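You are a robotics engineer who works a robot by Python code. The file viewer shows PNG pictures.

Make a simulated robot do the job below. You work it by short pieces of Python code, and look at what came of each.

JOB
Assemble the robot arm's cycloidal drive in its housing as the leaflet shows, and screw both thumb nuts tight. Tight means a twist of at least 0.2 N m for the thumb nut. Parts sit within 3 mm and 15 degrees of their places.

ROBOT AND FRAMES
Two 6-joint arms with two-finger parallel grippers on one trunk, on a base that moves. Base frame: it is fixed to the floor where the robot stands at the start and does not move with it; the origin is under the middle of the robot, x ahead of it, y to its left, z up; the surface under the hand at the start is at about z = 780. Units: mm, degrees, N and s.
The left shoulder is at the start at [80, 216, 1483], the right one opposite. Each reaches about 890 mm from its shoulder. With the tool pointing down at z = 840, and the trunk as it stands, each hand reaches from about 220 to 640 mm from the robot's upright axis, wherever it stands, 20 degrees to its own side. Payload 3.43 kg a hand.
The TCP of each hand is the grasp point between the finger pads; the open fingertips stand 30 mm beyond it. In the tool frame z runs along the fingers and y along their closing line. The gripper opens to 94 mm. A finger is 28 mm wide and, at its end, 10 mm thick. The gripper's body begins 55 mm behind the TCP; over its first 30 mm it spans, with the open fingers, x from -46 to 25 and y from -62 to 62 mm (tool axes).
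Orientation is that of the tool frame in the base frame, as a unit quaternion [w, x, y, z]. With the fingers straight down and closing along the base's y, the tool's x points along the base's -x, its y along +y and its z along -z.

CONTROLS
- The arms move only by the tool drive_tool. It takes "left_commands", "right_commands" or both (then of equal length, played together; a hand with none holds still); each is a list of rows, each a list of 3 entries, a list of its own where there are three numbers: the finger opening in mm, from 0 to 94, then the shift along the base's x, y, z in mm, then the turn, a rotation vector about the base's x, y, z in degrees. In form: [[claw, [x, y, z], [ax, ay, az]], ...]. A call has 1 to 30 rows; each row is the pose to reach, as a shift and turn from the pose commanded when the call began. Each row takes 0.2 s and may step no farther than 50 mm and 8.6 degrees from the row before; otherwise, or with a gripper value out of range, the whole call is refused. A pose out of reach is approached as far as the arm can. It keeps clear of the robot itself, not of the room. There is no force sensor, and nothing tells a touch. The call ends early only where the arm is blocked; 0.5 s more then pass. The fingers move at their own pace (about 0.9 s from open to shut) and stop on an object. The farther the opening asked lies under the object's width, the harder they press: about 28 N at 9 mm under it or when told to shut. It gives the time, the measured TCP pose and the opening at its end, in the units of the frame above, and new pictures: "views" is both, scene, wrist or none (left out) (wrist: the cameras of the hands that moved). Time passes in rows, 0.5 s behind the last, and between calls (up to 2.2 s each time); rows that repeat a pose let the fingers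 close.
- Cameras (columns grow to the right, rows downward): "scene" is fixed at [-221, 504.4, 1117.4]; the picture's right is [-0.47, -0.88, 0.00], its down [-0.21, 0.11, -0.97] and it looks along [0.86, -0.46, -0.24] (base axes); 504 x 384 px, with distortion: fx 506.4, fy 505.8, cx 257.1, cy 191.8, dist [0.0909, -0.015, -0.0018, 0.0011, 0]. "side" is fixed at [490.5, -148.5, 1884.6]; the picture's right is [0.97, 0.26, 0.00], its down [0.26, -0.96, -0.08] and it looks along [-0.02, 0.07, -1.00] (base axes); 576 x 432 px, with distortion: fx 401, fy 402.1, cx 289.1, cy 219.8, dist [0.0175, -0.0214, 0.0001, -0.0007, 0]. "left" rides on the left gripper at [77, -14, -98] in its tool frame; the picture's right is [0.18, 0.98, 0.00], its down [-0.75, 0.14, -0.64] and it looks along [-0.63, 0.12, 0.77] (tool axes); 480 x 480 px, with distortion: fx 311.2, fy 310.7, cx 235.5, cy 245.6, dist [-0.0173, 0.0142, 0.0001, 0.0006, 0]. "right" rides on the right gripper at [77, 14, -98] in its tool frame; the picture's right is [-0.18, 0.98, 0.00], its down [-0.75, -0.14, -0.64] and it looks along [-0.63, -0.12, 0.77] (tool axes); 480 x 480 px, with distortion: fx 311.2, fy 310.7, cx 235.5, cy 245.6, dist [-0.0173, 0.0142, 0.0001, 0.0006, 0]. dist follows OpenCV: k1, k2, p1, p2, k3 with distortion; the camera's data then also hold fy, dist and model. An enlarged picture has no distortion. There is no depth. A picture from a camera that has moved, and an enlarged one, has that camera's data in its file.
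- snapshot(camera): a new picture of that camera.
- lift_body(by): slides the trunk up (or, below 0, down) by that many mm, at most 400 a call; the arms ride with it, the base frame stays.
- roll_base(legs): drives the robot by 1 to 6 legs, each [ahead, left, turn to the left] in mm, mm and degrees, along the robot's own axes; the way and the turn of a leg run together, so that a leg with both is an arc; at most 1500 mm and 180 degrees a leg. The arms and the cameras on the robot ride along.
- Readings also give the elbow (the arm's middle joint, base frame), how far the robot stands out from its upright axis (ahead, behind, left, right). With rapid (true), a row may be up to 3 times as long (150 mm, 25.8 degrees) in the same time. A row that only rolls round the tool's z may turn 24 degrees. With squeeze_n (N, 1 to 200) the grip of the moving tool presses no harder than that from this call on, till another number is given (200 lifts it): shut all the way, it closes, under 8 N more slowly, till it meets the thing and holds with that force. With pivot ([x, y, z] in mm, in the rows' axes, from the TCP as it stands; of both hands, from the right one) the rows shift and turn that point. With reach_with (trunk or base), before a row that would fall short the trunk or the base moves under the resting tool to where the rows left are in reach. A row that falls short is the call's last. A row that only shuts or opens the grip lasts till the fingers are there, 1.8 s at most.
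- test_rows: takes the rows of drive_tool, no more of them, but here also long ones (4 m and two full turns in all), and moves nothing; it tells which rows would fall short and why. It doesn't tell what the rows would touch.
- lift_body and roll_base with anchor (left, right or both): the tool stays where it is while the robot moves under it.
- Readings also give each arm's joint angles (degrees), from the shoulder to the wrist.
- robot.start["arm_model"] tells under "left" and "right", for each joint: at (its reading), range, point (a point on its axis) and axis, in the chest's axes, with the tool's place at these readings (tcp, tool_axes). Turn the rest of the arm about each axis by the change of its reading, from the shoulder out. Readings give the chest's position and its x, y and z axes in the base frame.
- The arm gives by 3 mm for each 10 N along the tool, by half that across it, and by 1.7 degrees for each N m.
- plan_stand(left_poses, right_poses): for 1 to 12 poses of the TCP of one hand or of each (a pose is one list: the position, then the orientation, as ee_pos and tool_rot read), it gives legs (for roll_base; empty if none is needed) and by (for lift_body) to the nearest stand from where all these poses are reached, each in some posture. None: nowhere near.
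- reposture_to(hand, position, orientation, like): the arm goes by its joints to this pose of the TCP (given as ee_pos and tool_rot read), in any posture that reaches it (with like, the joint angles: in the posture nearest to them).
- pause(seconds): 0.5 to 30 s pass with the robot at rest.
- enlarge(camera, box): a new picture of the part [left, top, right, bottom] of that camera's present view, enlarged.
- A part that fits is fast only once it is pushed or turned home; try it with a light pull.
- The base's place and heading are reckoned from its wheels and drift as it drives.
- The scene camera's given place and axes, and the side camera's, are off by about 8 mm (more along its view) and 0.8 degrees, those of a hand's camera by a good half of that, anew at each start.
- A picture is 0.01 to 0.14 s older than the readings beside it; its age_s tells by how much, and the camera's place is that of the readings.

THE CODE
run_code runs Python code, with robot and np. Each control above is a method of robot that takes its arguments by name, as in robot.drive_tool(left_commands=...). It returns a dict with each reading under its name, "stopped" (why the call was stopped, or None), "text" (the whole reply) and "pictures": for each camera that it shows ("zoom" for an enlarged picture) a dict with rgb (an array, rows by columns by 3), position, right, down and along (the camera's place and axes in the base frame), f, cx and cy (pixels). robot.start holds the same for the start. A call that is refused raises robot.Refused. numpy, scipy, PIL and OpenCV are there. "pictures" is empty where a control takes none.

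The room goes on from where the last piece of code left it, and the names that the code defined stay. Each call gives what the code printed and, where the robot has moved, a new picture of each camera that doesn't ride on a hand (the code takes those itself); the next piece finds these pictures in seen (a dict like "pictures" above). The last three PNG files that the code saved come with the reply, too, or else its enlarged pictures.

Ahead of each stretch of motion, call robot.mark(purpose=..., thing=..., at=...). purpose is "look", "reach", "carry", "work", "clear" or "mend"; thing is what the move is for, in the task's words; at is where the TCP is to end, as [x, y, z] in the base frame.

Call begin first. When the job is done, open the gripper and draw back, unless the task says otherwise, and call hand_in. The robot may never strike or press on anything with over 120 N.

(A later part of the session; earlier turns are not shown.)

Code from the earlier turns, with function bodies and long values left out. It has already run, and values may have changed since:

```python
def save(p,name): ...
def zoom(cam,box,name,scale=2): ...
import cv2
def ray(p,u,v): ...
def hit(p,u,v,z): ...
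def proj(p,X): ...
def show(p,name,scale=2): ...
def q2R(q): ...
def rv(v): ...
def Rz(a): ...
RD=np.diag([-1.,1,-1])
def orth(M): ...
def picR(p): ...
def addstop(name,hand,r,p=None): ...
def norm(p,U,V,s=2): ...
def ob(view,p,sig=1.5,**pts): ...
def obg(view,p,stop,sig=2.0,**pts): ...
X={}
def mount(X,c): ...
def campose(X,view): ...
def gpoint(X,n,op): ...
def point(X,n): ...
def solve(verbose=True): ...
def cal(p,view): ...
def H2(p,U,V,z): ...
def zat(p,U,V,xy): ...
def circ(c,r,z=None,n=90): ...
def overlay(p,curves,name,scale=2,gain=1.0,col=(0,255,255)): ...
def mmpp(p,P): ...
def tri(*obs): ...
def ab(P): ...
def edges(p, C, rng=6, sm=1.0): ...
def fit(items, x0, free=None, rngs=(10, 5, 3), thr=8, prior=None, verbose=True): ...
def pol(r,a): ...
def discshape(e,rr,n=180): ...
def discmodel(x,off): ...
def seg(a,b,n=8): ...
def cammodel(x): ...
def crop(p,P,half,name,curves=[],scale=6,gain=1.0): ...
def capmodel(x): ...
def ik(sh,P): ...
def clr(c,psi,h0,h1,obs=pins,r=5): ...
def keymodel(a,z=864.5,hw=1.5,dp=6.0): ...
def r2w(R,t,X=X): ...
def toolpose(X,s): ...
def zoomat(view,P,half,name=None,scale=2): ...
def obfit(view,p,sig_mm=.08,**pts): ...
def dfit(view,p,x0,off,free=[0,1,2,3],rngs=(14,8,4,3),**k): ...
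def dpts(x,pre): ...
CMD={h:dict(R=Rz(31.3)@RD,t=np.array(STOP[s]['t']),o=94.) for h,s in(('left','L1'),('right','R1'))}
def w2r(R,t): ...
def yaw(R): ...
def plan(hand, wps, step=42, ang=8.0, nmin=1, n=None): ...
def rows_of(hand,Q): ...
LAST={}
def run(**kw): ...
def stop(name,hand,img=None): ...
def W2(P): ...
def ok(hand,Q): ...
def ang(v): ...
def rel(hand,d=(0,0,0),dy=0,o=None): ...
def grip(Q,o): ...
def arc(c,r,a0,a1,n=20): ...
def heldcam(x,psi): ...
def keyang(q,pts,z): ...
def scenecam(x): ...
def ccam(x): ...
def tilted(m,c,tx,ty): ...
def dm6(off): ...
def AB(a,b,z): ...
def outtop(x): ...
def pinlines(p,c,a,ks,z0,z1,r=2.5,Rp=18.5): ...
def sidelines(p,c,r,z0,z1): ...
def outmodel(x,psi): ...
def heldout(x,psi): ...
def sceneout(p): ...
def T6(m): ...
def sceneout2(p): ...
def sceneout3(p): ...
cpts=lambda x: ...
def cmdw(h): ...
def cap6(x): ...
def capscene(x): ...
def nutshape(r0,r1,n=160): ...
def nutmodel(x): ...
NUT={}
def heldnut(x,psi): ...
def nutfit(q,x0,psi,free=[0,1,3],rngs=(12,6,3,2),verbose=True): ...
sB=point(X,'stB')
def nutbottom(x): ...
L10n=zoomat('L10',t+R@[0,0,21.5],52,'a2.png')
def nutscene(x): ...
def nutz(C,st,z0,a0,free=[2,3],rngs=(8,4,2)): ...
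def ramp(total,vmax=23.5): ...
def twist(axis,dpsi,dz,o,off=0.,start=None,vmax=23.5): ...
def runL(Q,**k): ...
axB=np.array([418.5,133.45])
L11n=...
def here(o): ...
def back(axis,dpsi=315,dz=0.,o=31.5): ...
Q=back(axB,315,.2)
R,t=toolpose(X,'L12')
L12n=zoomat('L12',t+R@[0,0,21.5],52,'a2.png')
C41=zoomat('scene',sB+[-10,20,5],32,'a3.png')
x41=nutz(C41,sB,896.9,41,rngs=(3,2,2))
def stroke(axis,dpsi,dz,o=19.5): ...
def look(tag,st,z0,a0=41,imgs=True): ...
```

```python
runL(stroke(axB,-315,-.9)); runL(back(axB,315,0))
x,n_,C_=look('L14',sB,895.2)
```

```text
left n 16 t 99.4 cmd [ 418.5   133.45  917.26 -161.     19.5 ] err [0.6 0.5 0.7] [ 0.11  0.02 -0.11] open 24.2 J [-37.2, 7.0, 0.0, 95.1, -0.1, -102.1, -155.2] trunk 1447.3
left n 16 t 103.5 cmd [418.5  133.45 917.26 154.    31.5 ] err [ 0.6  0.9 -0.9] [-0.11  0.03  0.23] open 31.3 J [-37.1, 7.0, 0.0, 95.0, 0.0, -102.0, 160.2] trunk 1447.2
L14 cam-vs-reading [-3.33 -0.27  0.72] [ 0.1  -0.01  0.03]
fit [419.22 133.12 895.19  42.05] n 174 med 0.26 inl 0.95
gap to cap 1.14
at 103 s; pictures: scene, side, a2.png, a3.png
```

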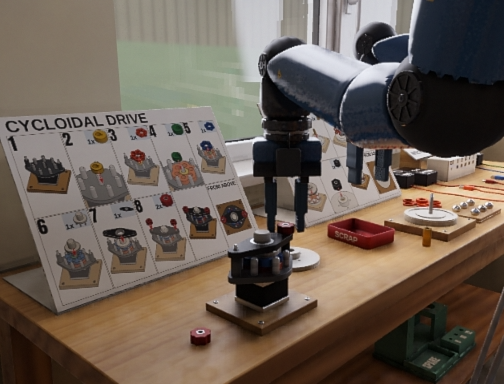

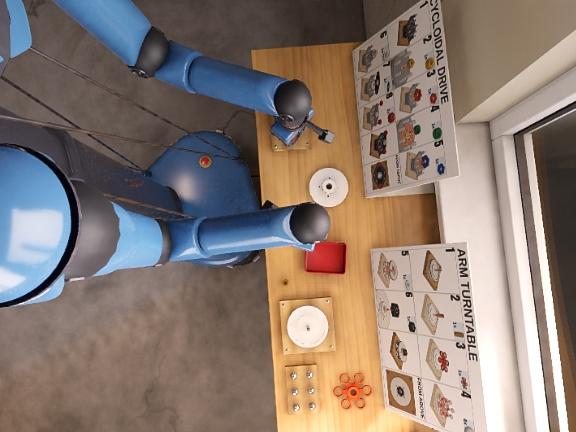

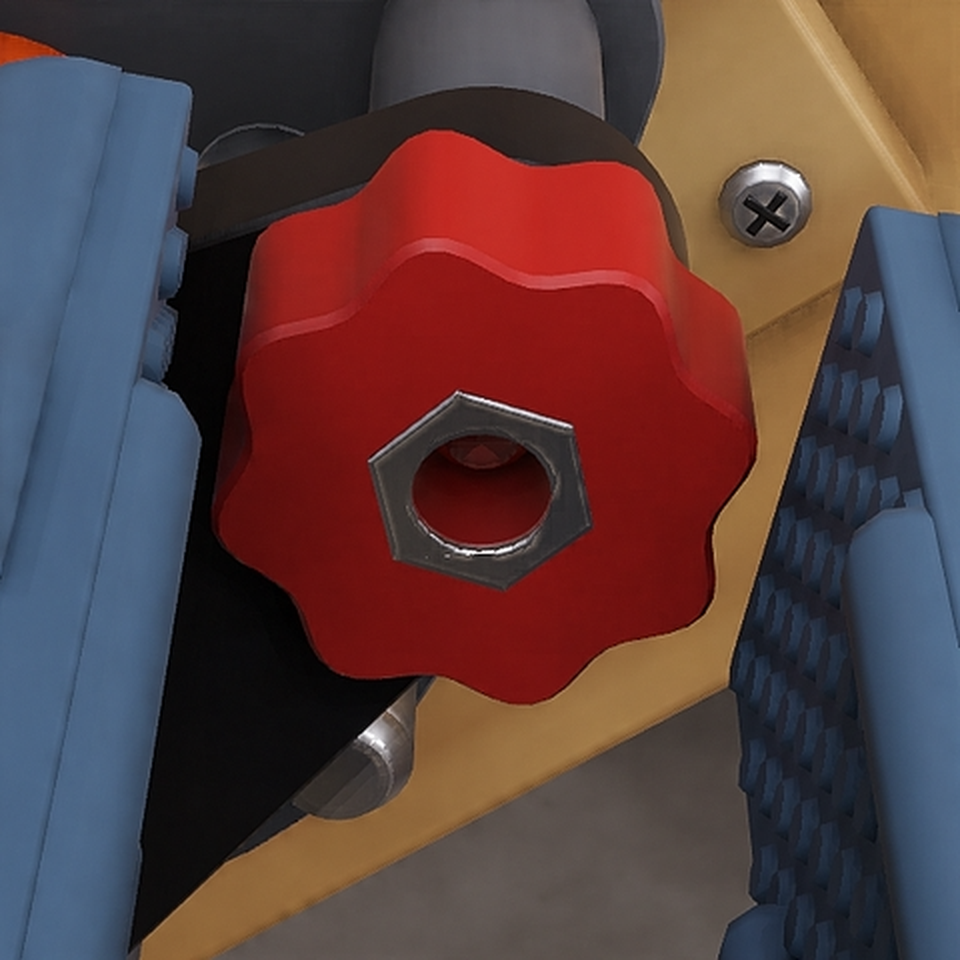

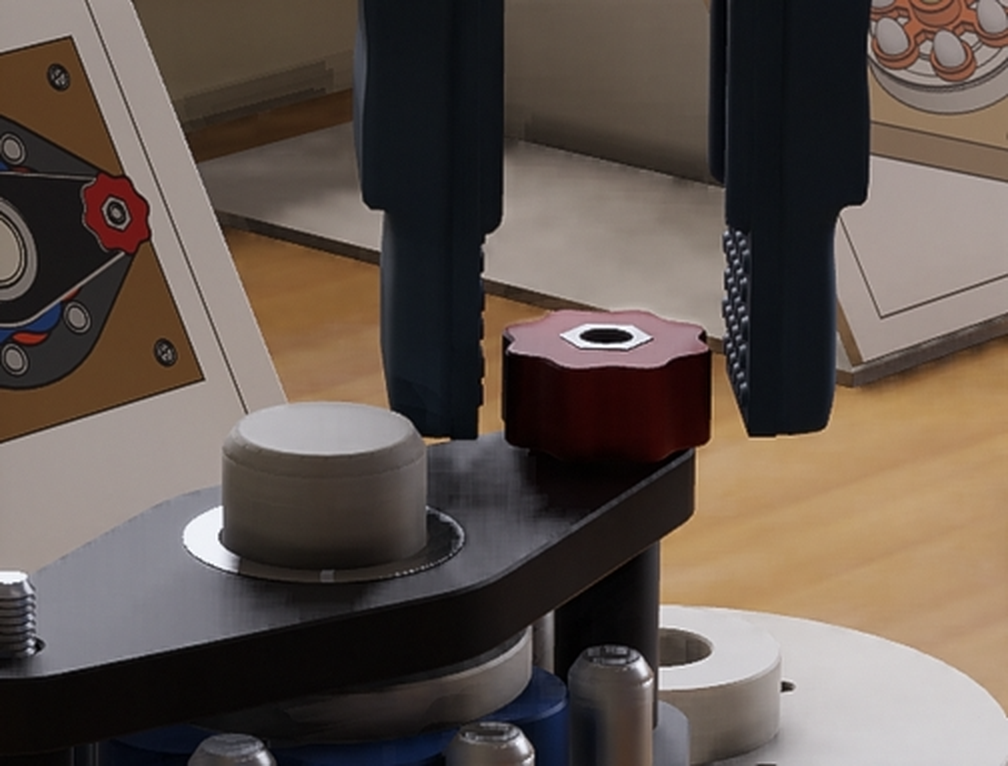

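```python
def hexmodel(x):
    c=np.array(x[:3]); V=[c+pol(x[4],x[3]+60*k) for k in range(7)]
    return [seg(V[k]*.85+V[k+1]*.15,V[k]*.15+V[k+1]*.85,12) for k in range(6)]
def inhand(tag,n,z=21.0):
    R,t=toolpose(X,tag); q=cal(n,tag); rgb=n['rgb'].astype(float)
    m=(rgb[...,0]<1.35*rgb[...,1]+8); m[:150]=0; m[330:]=0; m[:,:165]=0; m[:,320:]=0
    m=cv2.morphologyEx(m.astype(np.uint8),cv2.MORPH_OPEN,np.ones((3,3),np.uint8))
    k,lab,st,ce=cv2.connectedComponentsWithStats(m); i=1+np.argmax(st[1:,4]); hull=cv2.convexHull(np.argwhere(lab==i)[:,::-1].astype(np.float32))[:,0]
    P=np.array([hit(q,u,v,t[2]-z) for u,v in hull]); M=cv2.moments(P[:,:2].astype(np.float32)-t[:2].astype(np.float32)); c=np.r_[t[:2]+[M['m10']/M['m00'],M['m01']/M['m00']],t[2]-z]
    best=max(range(0,60,2),key=lambda a:-sum(((P-c)@pol(1,a+30+60*k)).max() for k in range(6)))
    x=fit([(q,hexmodel)],np.r_[c,best,5.8],free=[0,1,3,4],rngs=(4,2,2),thr=5,verbose=False)
    psi=yaw(R); a=max(np.arange(0,45,1.5),key=lambda a:edges(q,c-[0,0,.4]+nutshape(12.38,.86)@Rz(a).T,2)[2].sum())
    y=nutfit(q,np.r_[x[:3]-[0,0,.4],a],psi,rngs=(4,3,2),verbose=False)
    print(tag,'centre',(R.T@(x[:3]-t)).round(2),'hex vs tool',round((x[3]-psi)%60,2),'lobes vs tool',round((y[3]-psi)%45-22.5,2),'tool yaw',round(psi,2)); return x,y
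inhand('L10',L10n); inhand('L11',L11n); inhand('L12',L12n); inhand('L14',n_)
runL(stroke(axB,-315,-.9)); stop('L15','left'); R,t=toolpose(X,'L15'); L15n=zoomat('L15',t+R@[0,0,21.5],52,'a2.png'); inhand('L15',L15n); C42=zoomat('scene',sB+[-10,20,5],32,'a3.png')
```

```text
L10 centre [-0.99 -0.   21.  ] hex vs tool 7.5 lobes vs tool 1.19 tool yaw 153.68
L11 centre [-1.16  0.08 21.  ] hex vs tool 7.36 lobes vs tool 1.12 tool yaw -161.21
L12 centre [ 0.78 -0.25 21.  ] hex vs tool 51.93 lobes vs tool -0.47 tool yaw 154.19
L14 centre [-0.11  0.06 21.  ] hex vs tool 21.72 lobes vs tool 0.57 tool yaw 154.26
left n 16 t 107.5 cmd [ 418.5   133.45  916.36 -161.     19.5 ] err [ 0.7  1.1 -0.1] [ 0.13 -0.09 -0.24] open 24.2 J [-37.2, 7.0, 0.0, 95.0, -0.1, -101.9, -155.2] trunk 1447.3
L15 cam-vs-reading [-3.41 -0.84 -0.19] [-0.01  0.09  0.08]
L15 centre [ 0.1  -0.01 21.  ] hex vs tool 22.09 lobes vs tool -0.33 tool yaw -161.19
at 108 s; pictures: scene, side, a2.png, a3.png
```

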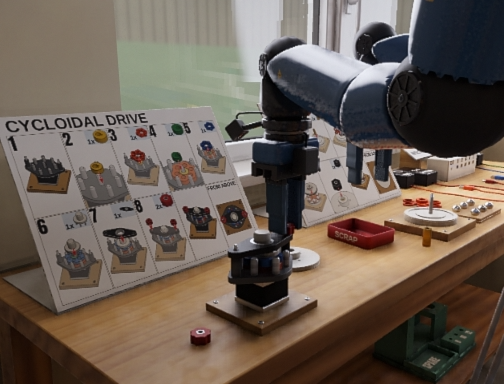

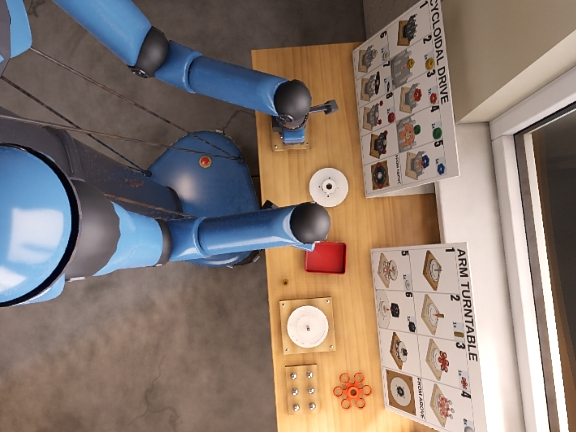

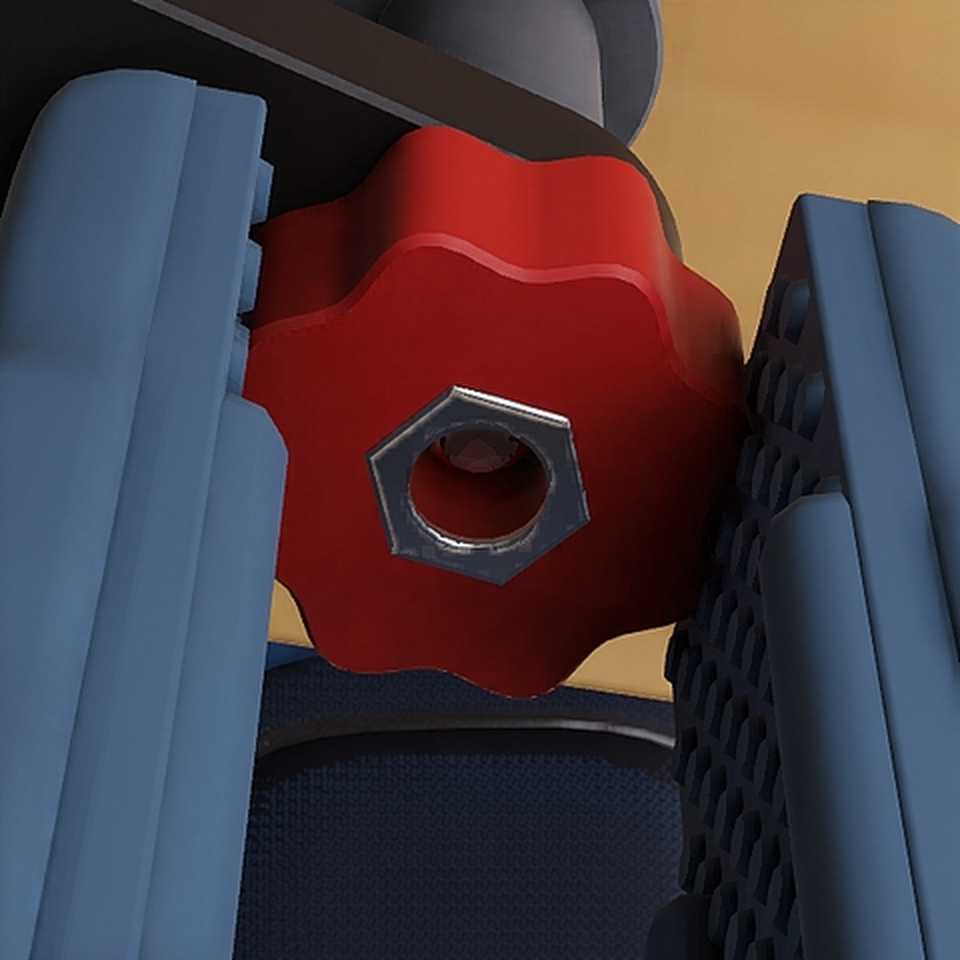

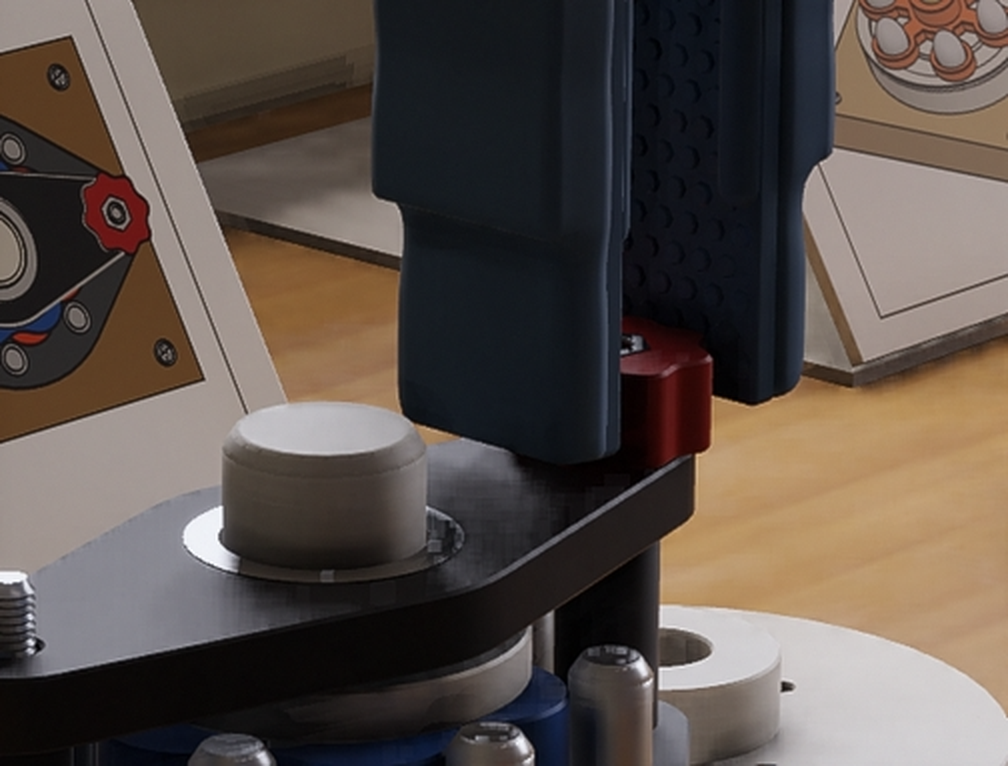

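```python
runL(back(axB,315,0)); x,n_,C_=look('L16',sB,894.3,imgs=False); inhand('L16',n_)
def chk(tag,st=None):
    stop(tag,'left'); R,t=toolpose(X,tag); n=zoomat(tag,t+R@[0,0,21.5],52,'a2.png'); return inhand(tag,n)
runL(stroke(axB,-90,-.25)); chk('L17')
```

```text
left n 16 t 111.6 cmd [418.5  133.45 916.36 154.    31.5 ] err [-0.1  0.7  0.5] [-0.06  0.25  0.23] open 31.1 J [-37.2, 7.1, 0.0, 94.7, 0.0, -102.0, 160.3] trunk 1447.2
L16 cam-vs-reading [-2.69 -1.62 -1.84] [ 0.15 -0.08  0.05]
fit [419.22 133.12 894.35  41.94] n 171 med 0.25 inl 0.92
gap to cap 0.3
L16 centre [-0.16 -0.31 21.  ] hex vs tool 6.52 lobes vs tool 0.35 tool yaw 154.27
left n 6 t 114.2 cmd [418.5  133.45 916.11  64.    19.5 ] err [-1.7  0.2 -1.3] [ 0.06 -0.1  -0.15] open 24.2 J [-37.2, 6.9, 0.0, 94.8, 0.0, -101.8, 69.8] trunk 1447.2
L17 cam-vs-reading [-0.66 -0.13  0.65] [-0.1   0.1  -0.04]
L17 centre [-0.4   0.03 21.  ] hex vs tool 7.11 lobes vs tool -1.63 tool yaw 63.85
at 114 s; pictures: scene, side, a2.png
```

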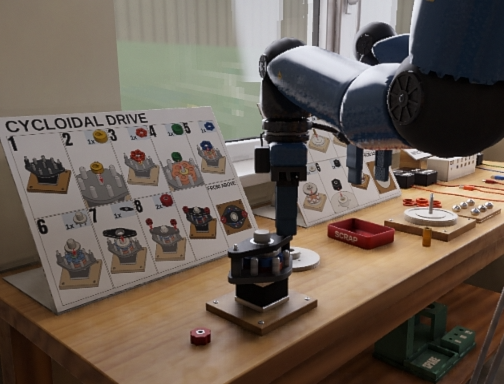

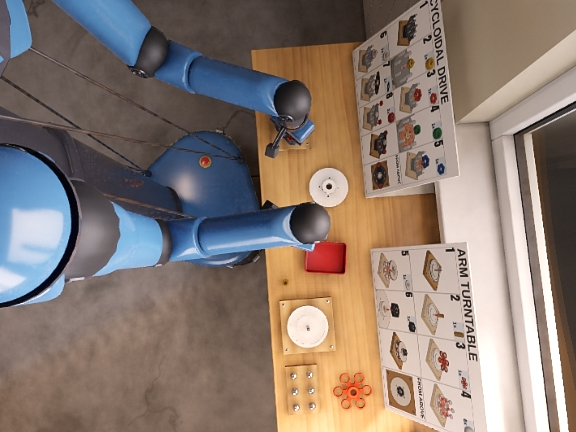

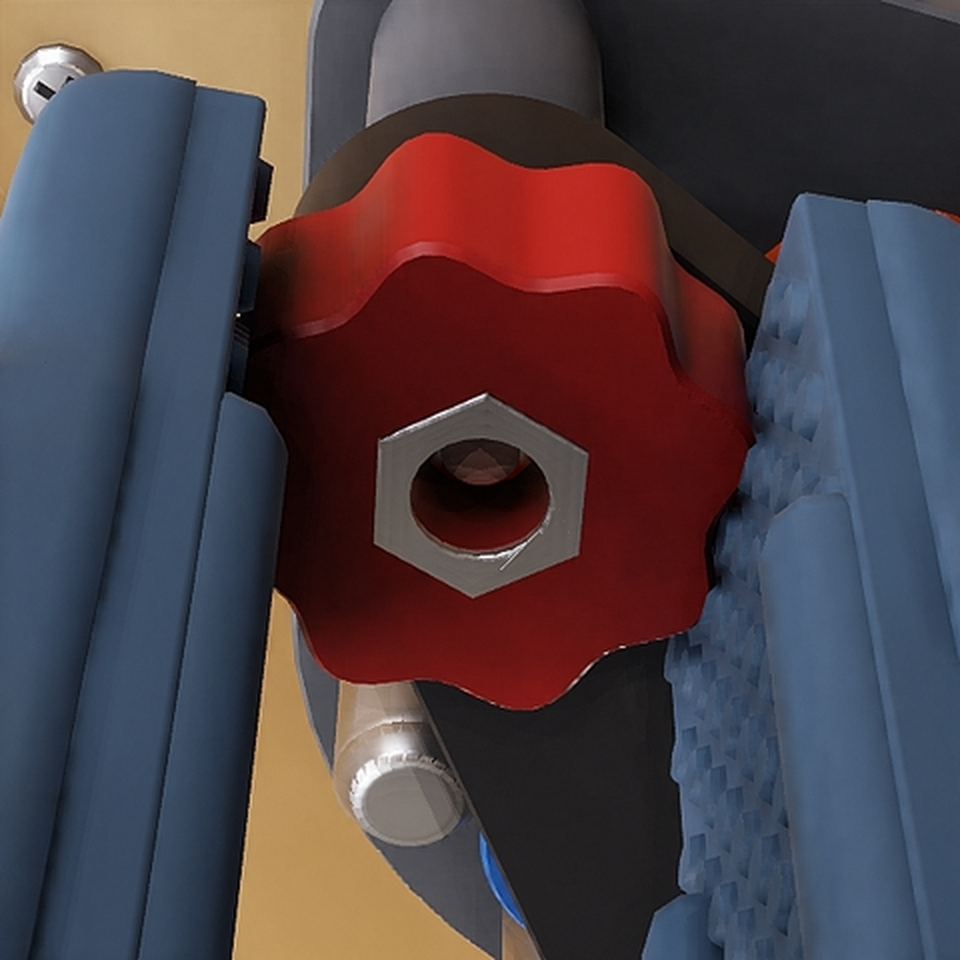

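```python
for i in range(4):
    runL(twist(axB,-30,-.08,19.5,vmax=12)); x,y=chk('L18_%d'%i); R,t=toolpose(X,'L18_%d'%i)
    lag=((x[3]-yaw(R))-7.1+15)%60-15; print('lag',round(lag,1))
    if abs(lag)>2: break
C43=zoomat('scene',sB+[-10,20,5],32,'a3.png')
```

```text
left n 3 t 115.7 cmd [418.5  133.45 916.03  34.    19.5 ] err [-1.8  0.4 -1.3] [0.   0.   0.08] open 24.2 J [-37.2, 6.9, 0.0, 94.9, 0.0, -101.8, 40.0] trunk 1447.1
L18_0 cam-vs-reading [-1.15 -0.03  0.94] [ 0.03 -0.01 -0.17]
L18_0 centre [-0.41  0.01 21.  ] hex vs tool 7.19 lobes vs tool 1.09 tool yaw 34.01
lag 0.1
left n 3 t 116.7 cmd [418.5  133.45 915.95   4.    19.5 ] err [-1.8  0.6 -1.3] [0.   0.   0.01] open 24.2 J [-37.2, 6.9, 0.0, 94.8, 0.1, -101.9, 9.8] trunk 1447.1
L18_1 cam-vs-reading [-0.6   0.49  0.3 ] [ 0.02  0.08 -0.09]
L18_1 centre [-0.5  -0.05 21.  ] hex vs tool 7.26 lobes vs tool -0.24 tool yaw 3.98
lag 0.2
left n 3 t 117.7 cmd [418.5  133.45 915.87 -26.    19.5 ] err [-1.8  0.7 -1.1] [-0.25 -0.06  0.12] open 24.2 J [-37.1, 6.8, 0.0, 95.0, 0.1, -101.8, -20.0] trunk 1447.1
L18_2 cam-vs-reading [ 0.2  -1.27  0.28] [ 0.02  0.06 -0.1 ]
L18_2 centre [-0.36  0.04 21.  ] hex vs tool 8.51 lobes vs tool 0.8 tool yaw -25.92
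lag 1.4
left n 3 t 118.6 cmd [418.5  133.45 915.79 -56.    19.5 ] err [-1.6  0.7 -0.8] [0.01 0.26 0.21] open 24.5 J [-37.2, 7.0, 0.0, 94.8, 0.0, -102.0, -49.9] trunk 1447.1
L18_3 cam-vs-reading [-0.29  0.12 -0.01] [-0.01 -0.04 -0.03]
L18_3 centre [-0.11 -0.03 21.  ] hex vs tool 9.77 lobes vs tool 0.05 tool yaw -55.8
lag 2.7
at 119 s; pictures: scene, side, a2.png, a3.png
```

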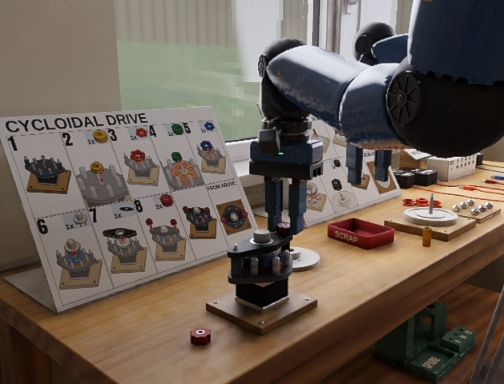

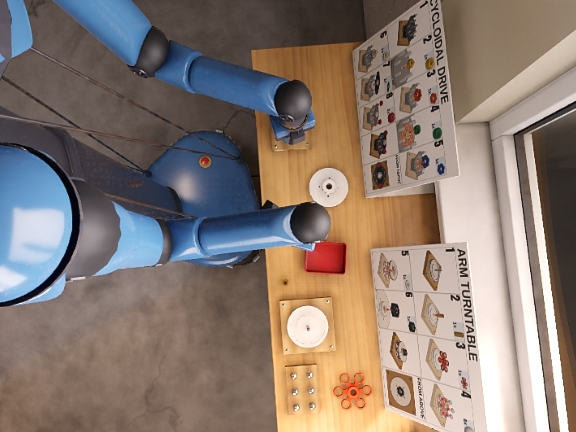

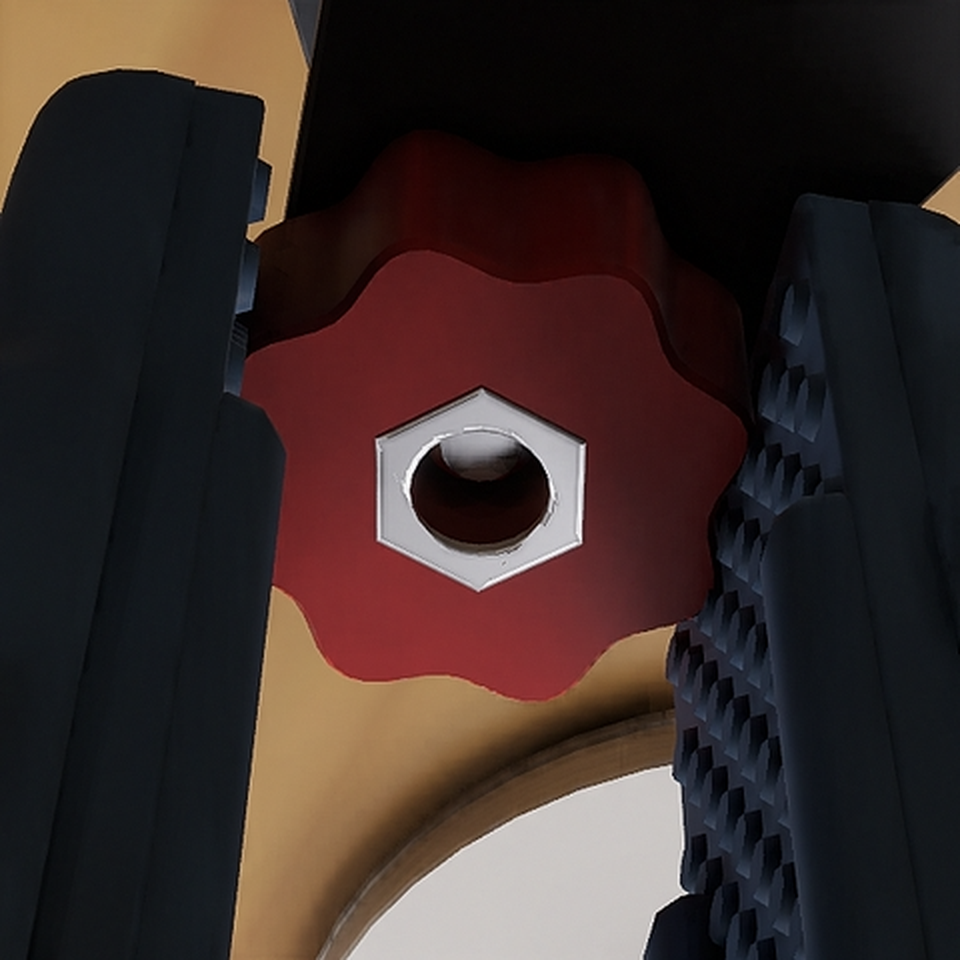

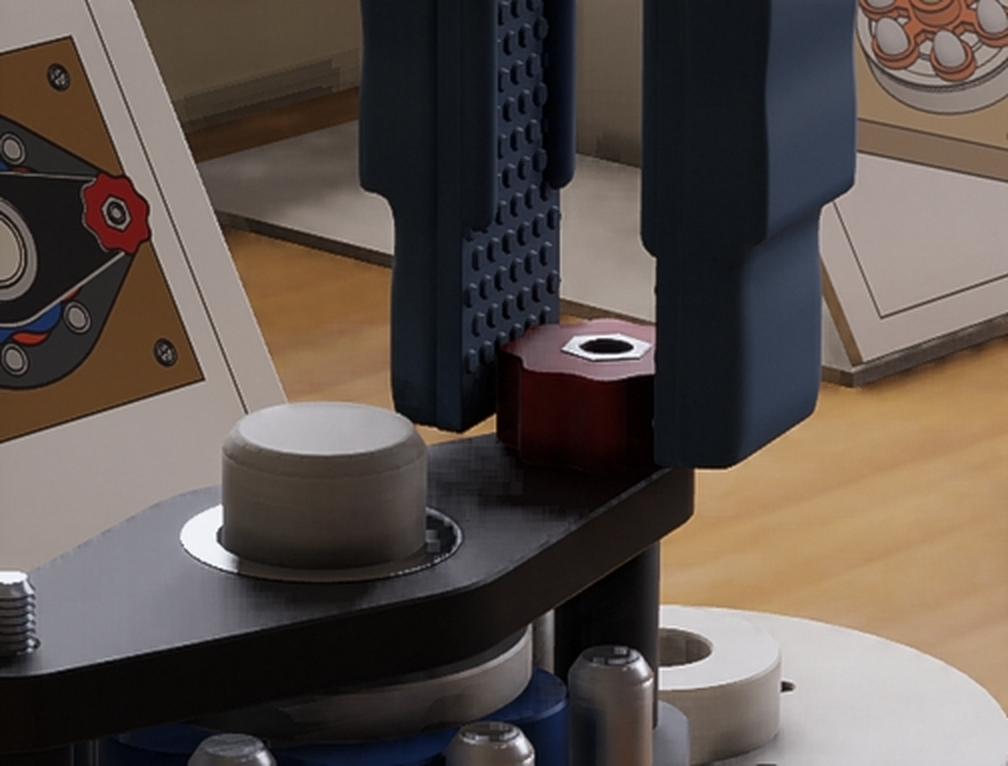

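```python
runL(twist(axB,-40,-.1,19.5,vmax=12)); x,y=chk('L19'); R,t=toolpose(X,'L19'); print('lag',((x[3]-yaw(R))-7.1+15)%60-15)
L19f=robot.snapshot(camera='left')['pictures']['left']; show(L19f,'a1.png'); C44=zoomat('scene',sB+[-10,20,5],32,'a3.png')
```

```text
left n 5 t 120.1 cmd [418.5  133.45 915.69 -96.    19.5 ] err [-0.1 -0.1  2. ] [ 0.25  0.07 -0.  ] open 25.5 J [-37.4, 7.0, 0.0, 95.1, -0.2, -102.1, -89.9] trunk 1447.2
L19 cam-vs-reading [-2.86 -0.47 -0.43] [-0.07 -0.15  0.11]
L19 centre [ 1.47 -0.19 21.01] hex vs tool 39.95 lobes vs tool -12.41 tool yaw -95.93
lag 32.850433051651024
at 120 s; pictures: scene, side, a2.png, a1.png, a3.png
```

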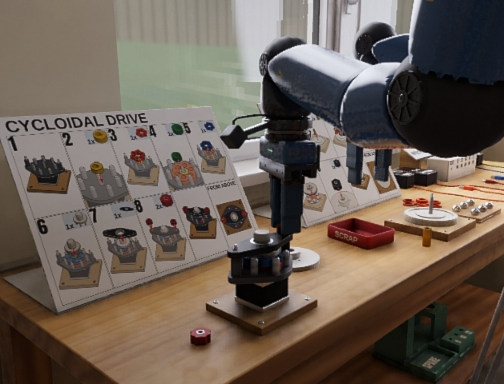

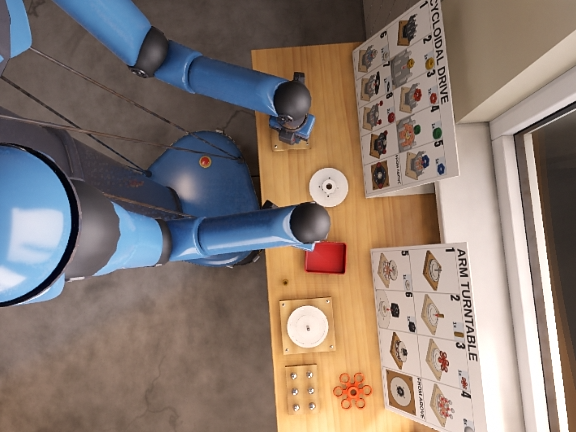

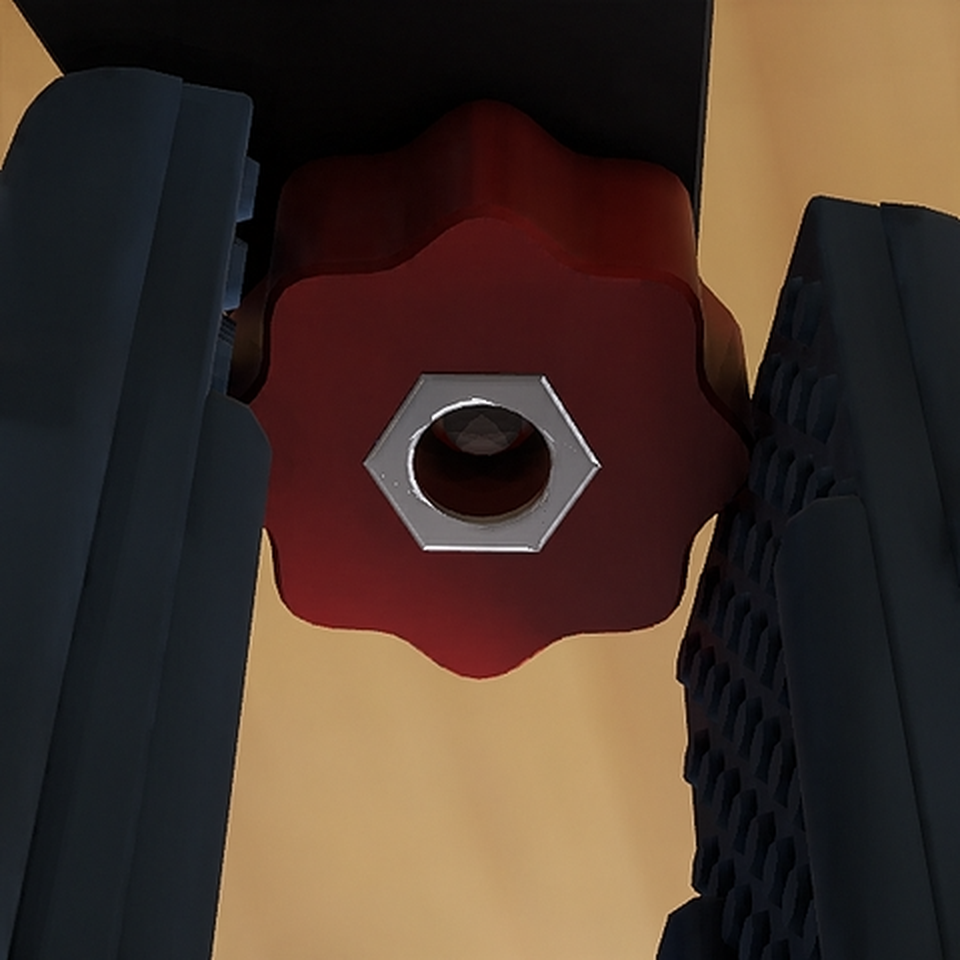

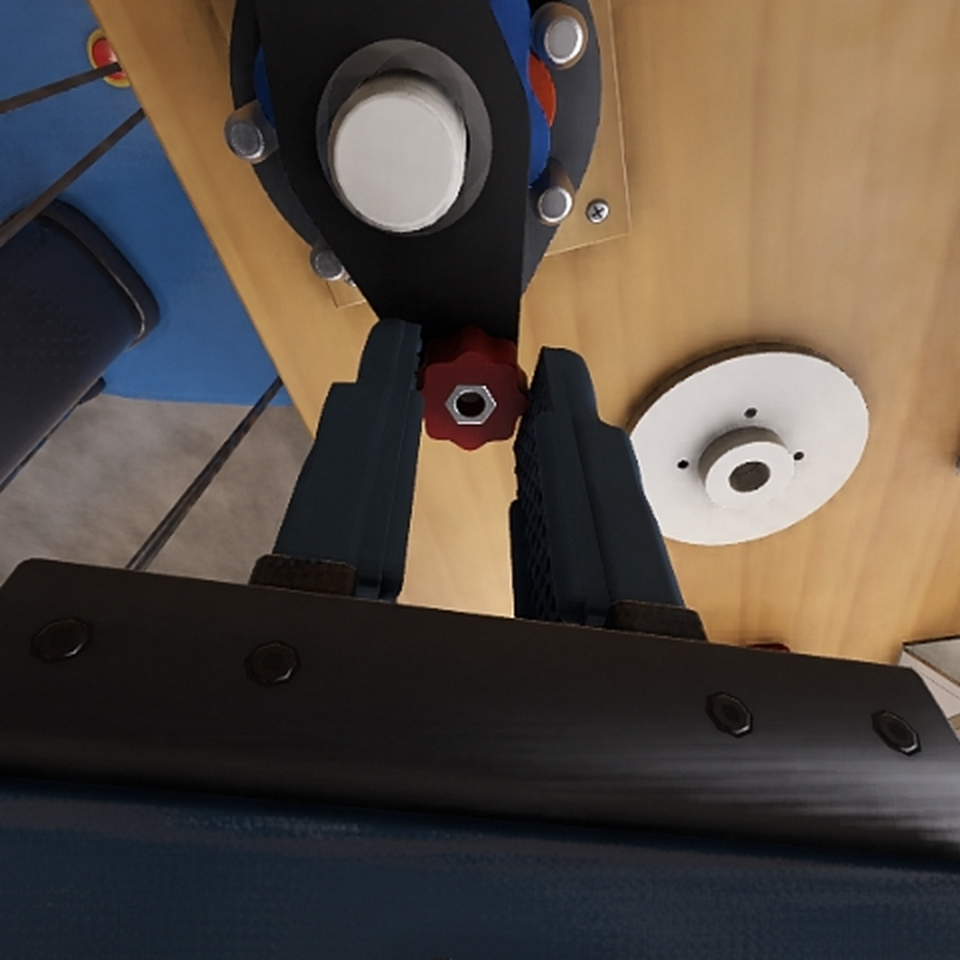

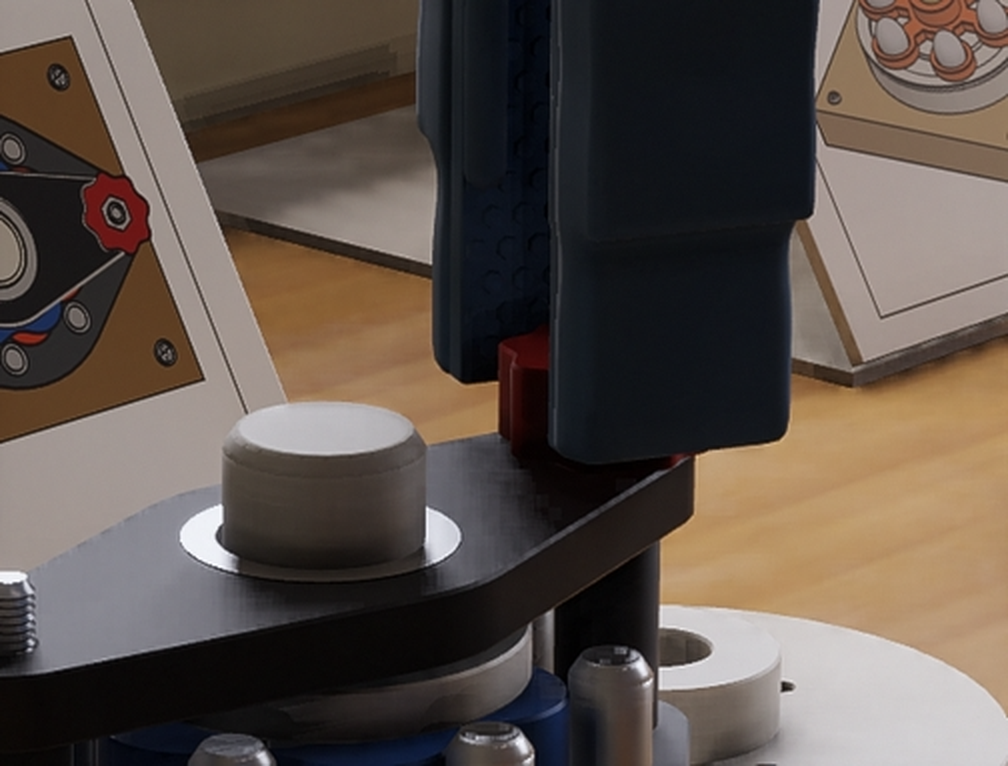

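```python
x,y=chk('L20')
print(LAST['r']['left_tool_rot'],yaw(q2R(LAST['r']['left_tool_rot'])),LAST['r']['left_opening'])
C=zoomat('scene',sB+[-10,20,5],32,'a3.png')
```

```text
L20 cam-vs-reading [-2.86 -0.47 -0.43] [-0.07 -0.15  0.11]
L20 centre [ 1.47 -0.19 21.01] hex vs tool 39.94 lobes vs tool -12.45 tool yaw -95.93
[-0.002, 0.743, 0.669, 0.001] -96.00021243213656 25.5
at 120 s; pictures: a2.png, a3.png
```

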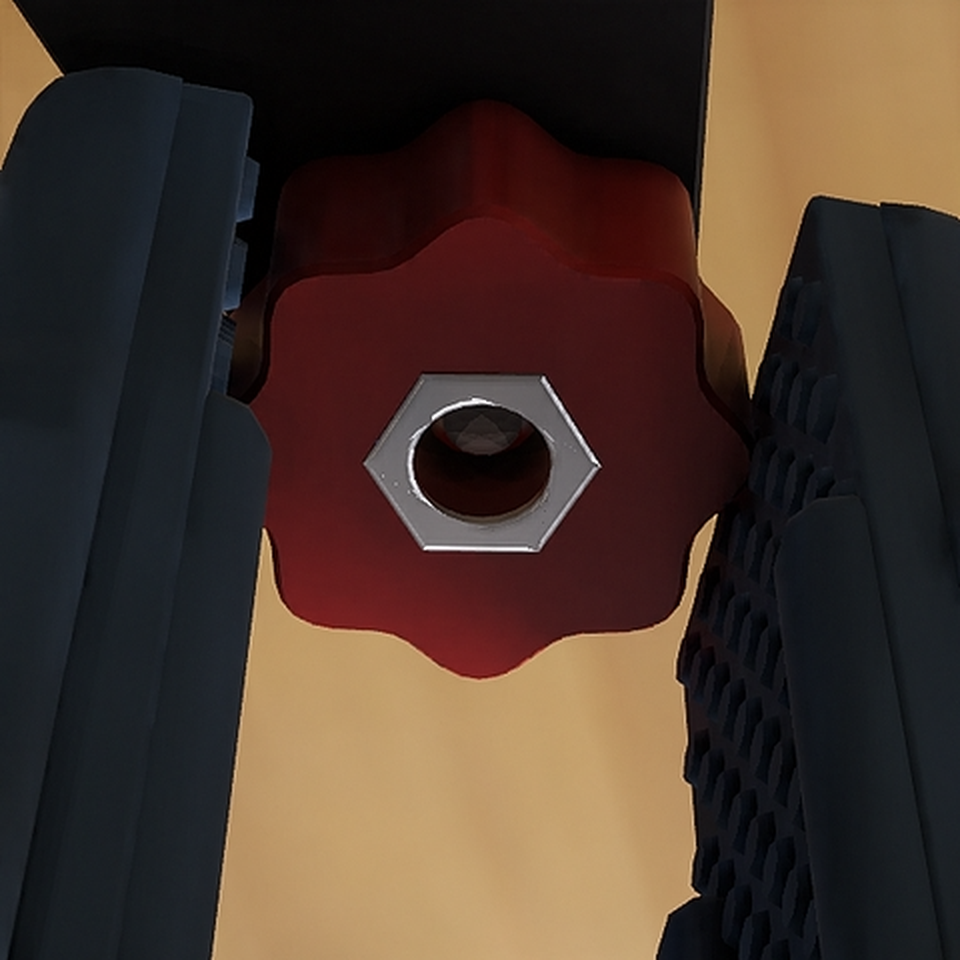

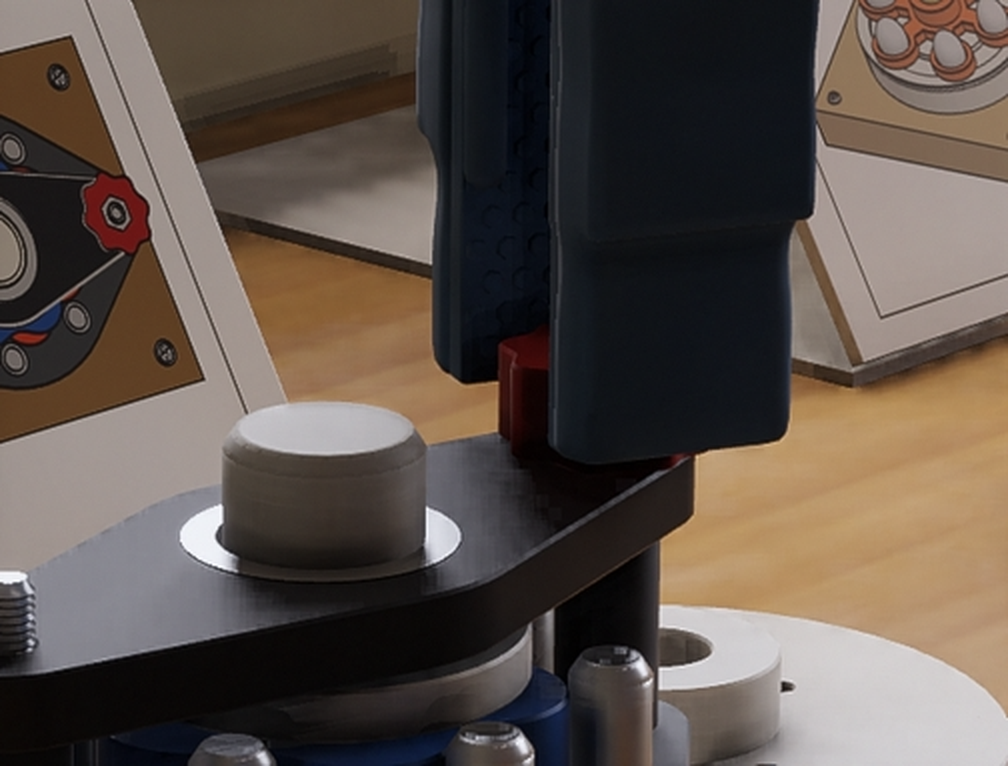

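```python
robot.mark(purpose='work',thing='thumb nut',at=[418.5,133.45,915.6])
c=CMD['left']; p=c['t'].copy()
Q=np.array([np.r_[p,-108,19.5],np.r_[p,-108,13],np.r_[p-[0,0,.03],-118,13],np.r_[p-[0,0,.06],-128,13]])
r=runL(Q)
x,y=chk('L21')
print(yaw(q2R(r['left_tool_rot'])))
```

```text
left n 4 t 122.5 cmd [ 418.5   133.45  915.63 -128.     13.  ] err [-0.4 -0.9  1.1] [ 0.15 -0.05  0.46] open 24.0 J [-37.3, 6.9, 0.0, 95.1, -0.1, -102.0, -121.5] trunk 1446.9
L21 cam-vs-reading [-2.09 -0.07  0.57] [-0.05 -0.13 -0.07]
L21 centre [ 2.4  -0.18 21.01] hex vs tool 53.83 lobes vs tool 1.48 tool yaw -127.56
-127.536189951902
at 123 s; pictures: scene, side, a2.png
```

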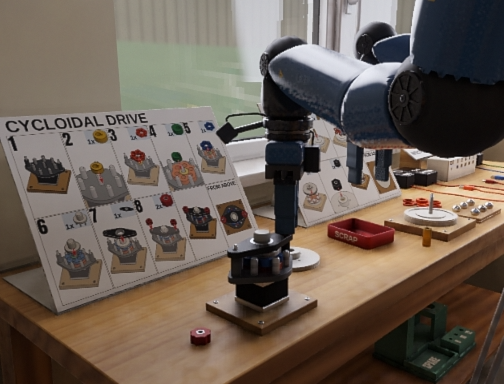

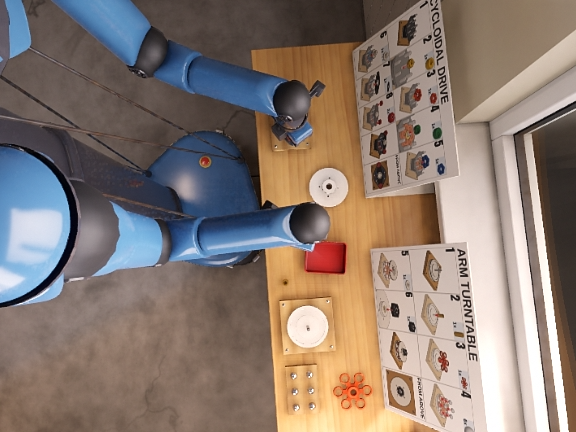

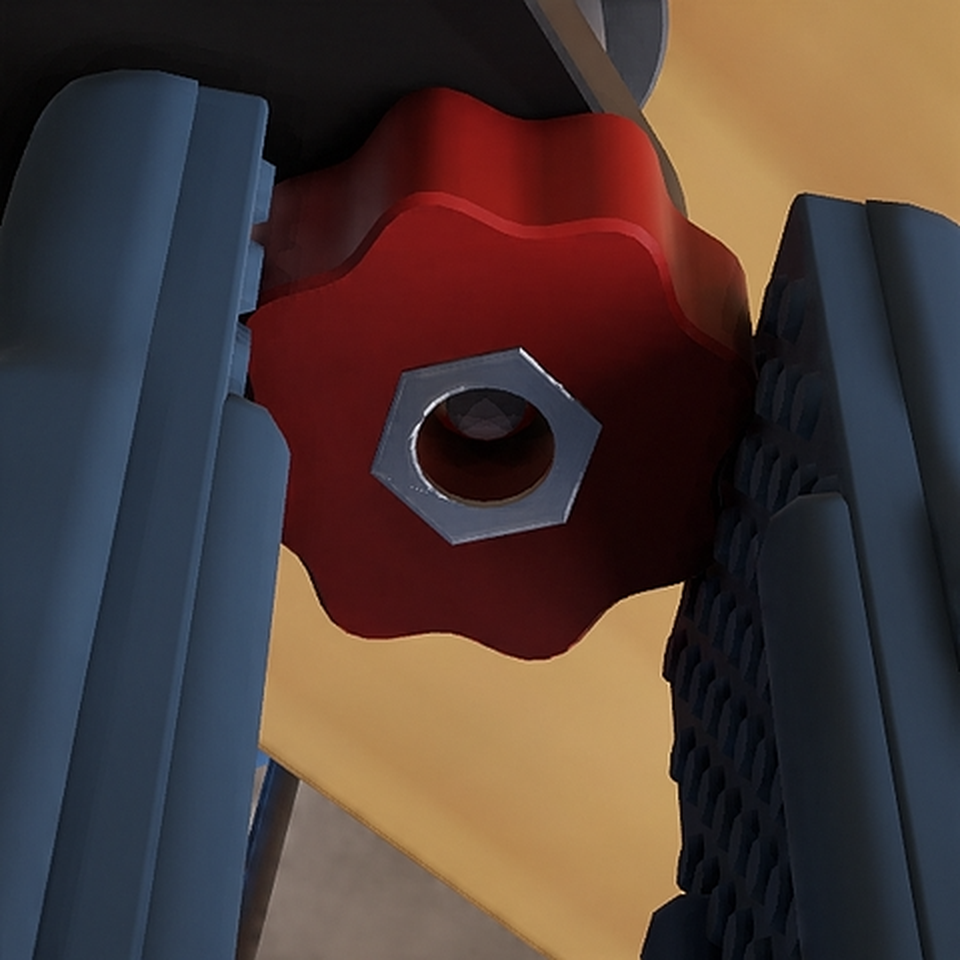

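```python
c=CMD['left']; p=c['t'].copy()
Q=np.array([np.r_[p-[0,0,.03],-140,13],np.r_[p-[0,0,.06],-152,13]])
r=runL(Q)
x,y=chk('L22')
print(yaw(q2R(r['left_tool_rot'])))
```

```text
left n 2 t 123.3 cmd [ 418.5   133.45  915.57 -152.     13.  ] err [-0.1  0.1  1.4] [0.   0.   0.96] open 24.7 J [-37.2, 6.9, 0.0, 95.1, 0.0, -101.9, -145.1] trunk 1446.8
L22 cam-vs-reading [-2.65  0.47 -0.32] [-0.01 -0.22 -0.05]
L22 centre [ 1.55 -0.19 21.  ] hex vs tool 59.45 lobes vs tool 6.88 tool yaw -151.05
-151.03793125293922
at 123 s; pictures: scene, side, a2.png
```

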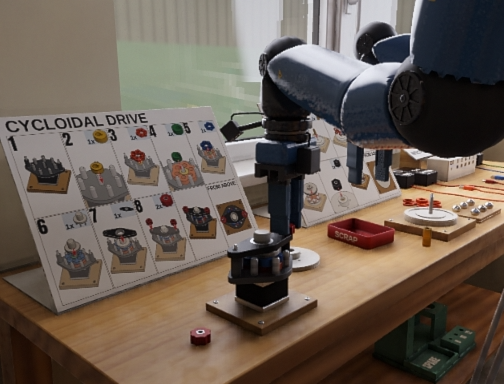

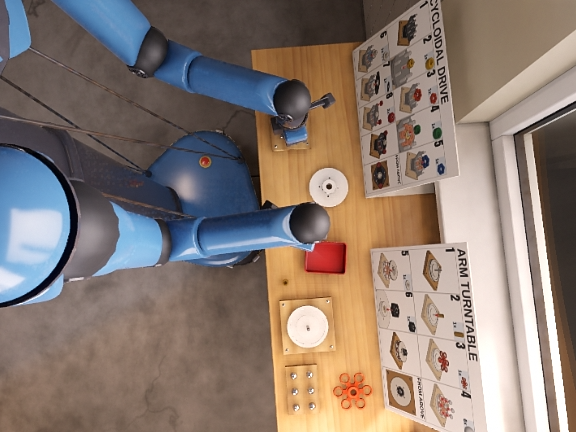

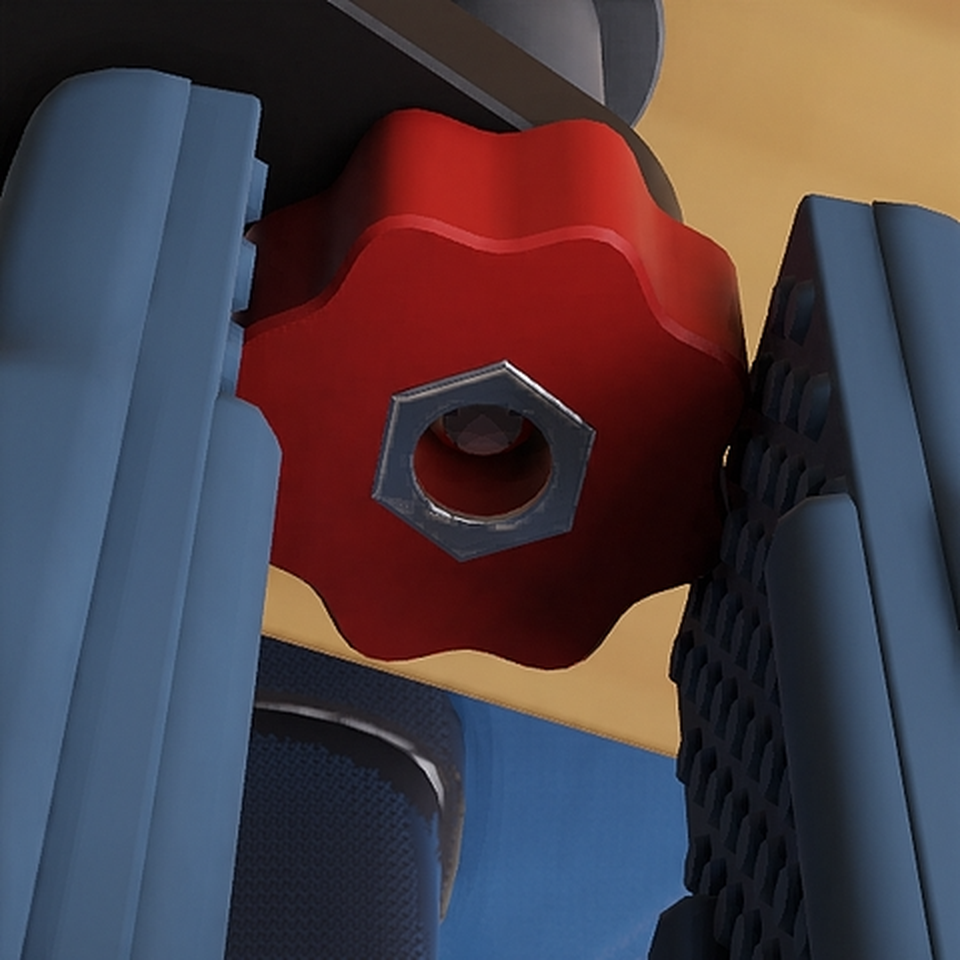

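```python
R_,t_=toolpose(X,'L22'); n=zoomat('L22',t_+R_@[0,0,21.5],52,None); q=cal(n,'L22')
print(n['rgb'].shape)
for U,V in [(682,215),(672,180),(650,145),(620,122),(560,105)]:
    P=hit(q,U/2,V/2,881.65); print(P.round(1),np.linalg.norm(P[:2]-sB[:2]).round(1))
sA=point(X,'stA'); print(sA,sB)
N1=NUT['nut1']; tgt=W2(np.r_[N1[:2],846.])+[0.7,0,0]; print(tgt)
c=CMD['left']; p=c['t'].copy()
s0=here(36)
save=dict(c); c['o']=36.
Q=plan('left',[(p+[0,1,22],-146,37),(np.r_[395,200,945],-116,37),(np.r_[tgt[0]+3,tgt[1]-8,928],-90,37),(np.r_[tgt[:2],880],-74,37),(tgt,-64.6,37)],step=36)
c.update(save)
Q=np.vstack([s0,Q]); print(Q.round(1)); ok('left',Q)
```

```text
(480, 480, 3)
[430.7 130.3 881.6] 11.8
[431.8 132.  881.6] 12.7
[432.5 134.1 881.6] 13.3
[432.5 136.1 881.6] 13.6
[431.3 138.9 881.6] 13.4
[385.55172034 229.43874238 889.5460265 ] [419.21560584 133.12327086 889.5460265 ]
[357.81755037 291.89430623 846.        ]
[[ 418.5  133.4  915.6 -152.    36. ]
 [ 418.5  134.   934.4 -147.6   36.9]
 [ 417.8  137.1  939.6 -142.1   37. ]
 [ 414.3  147.6  942.2 -135.6   37. ]
 [ 407.9  165.5  944.  -128.3   37. ]
 [ 399.7  187.6  944.9 -120.5   37. ]
 [ 390.7  211.   944.6 -112.4   37. ]
 [ 377.7  243.   941.  -104.2   37. ]
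 [ 365.6  272.2  934.4  -96.1   37. ]
 [ 360.3  285.3  925.4  -88.3   37. ]
 [ 358.5  290.   904.9  -81.    37. ]
 [ 357.8  291.9  881.7  -74.5   37. ]
 [ 357.8  291.9  862.4  -69.    37. ]
 [ 357.8  291.9  846.   -64.6   37. ]]
every row is in reach
at 123 s; pictures: scene, side, 353_zoom.png
```

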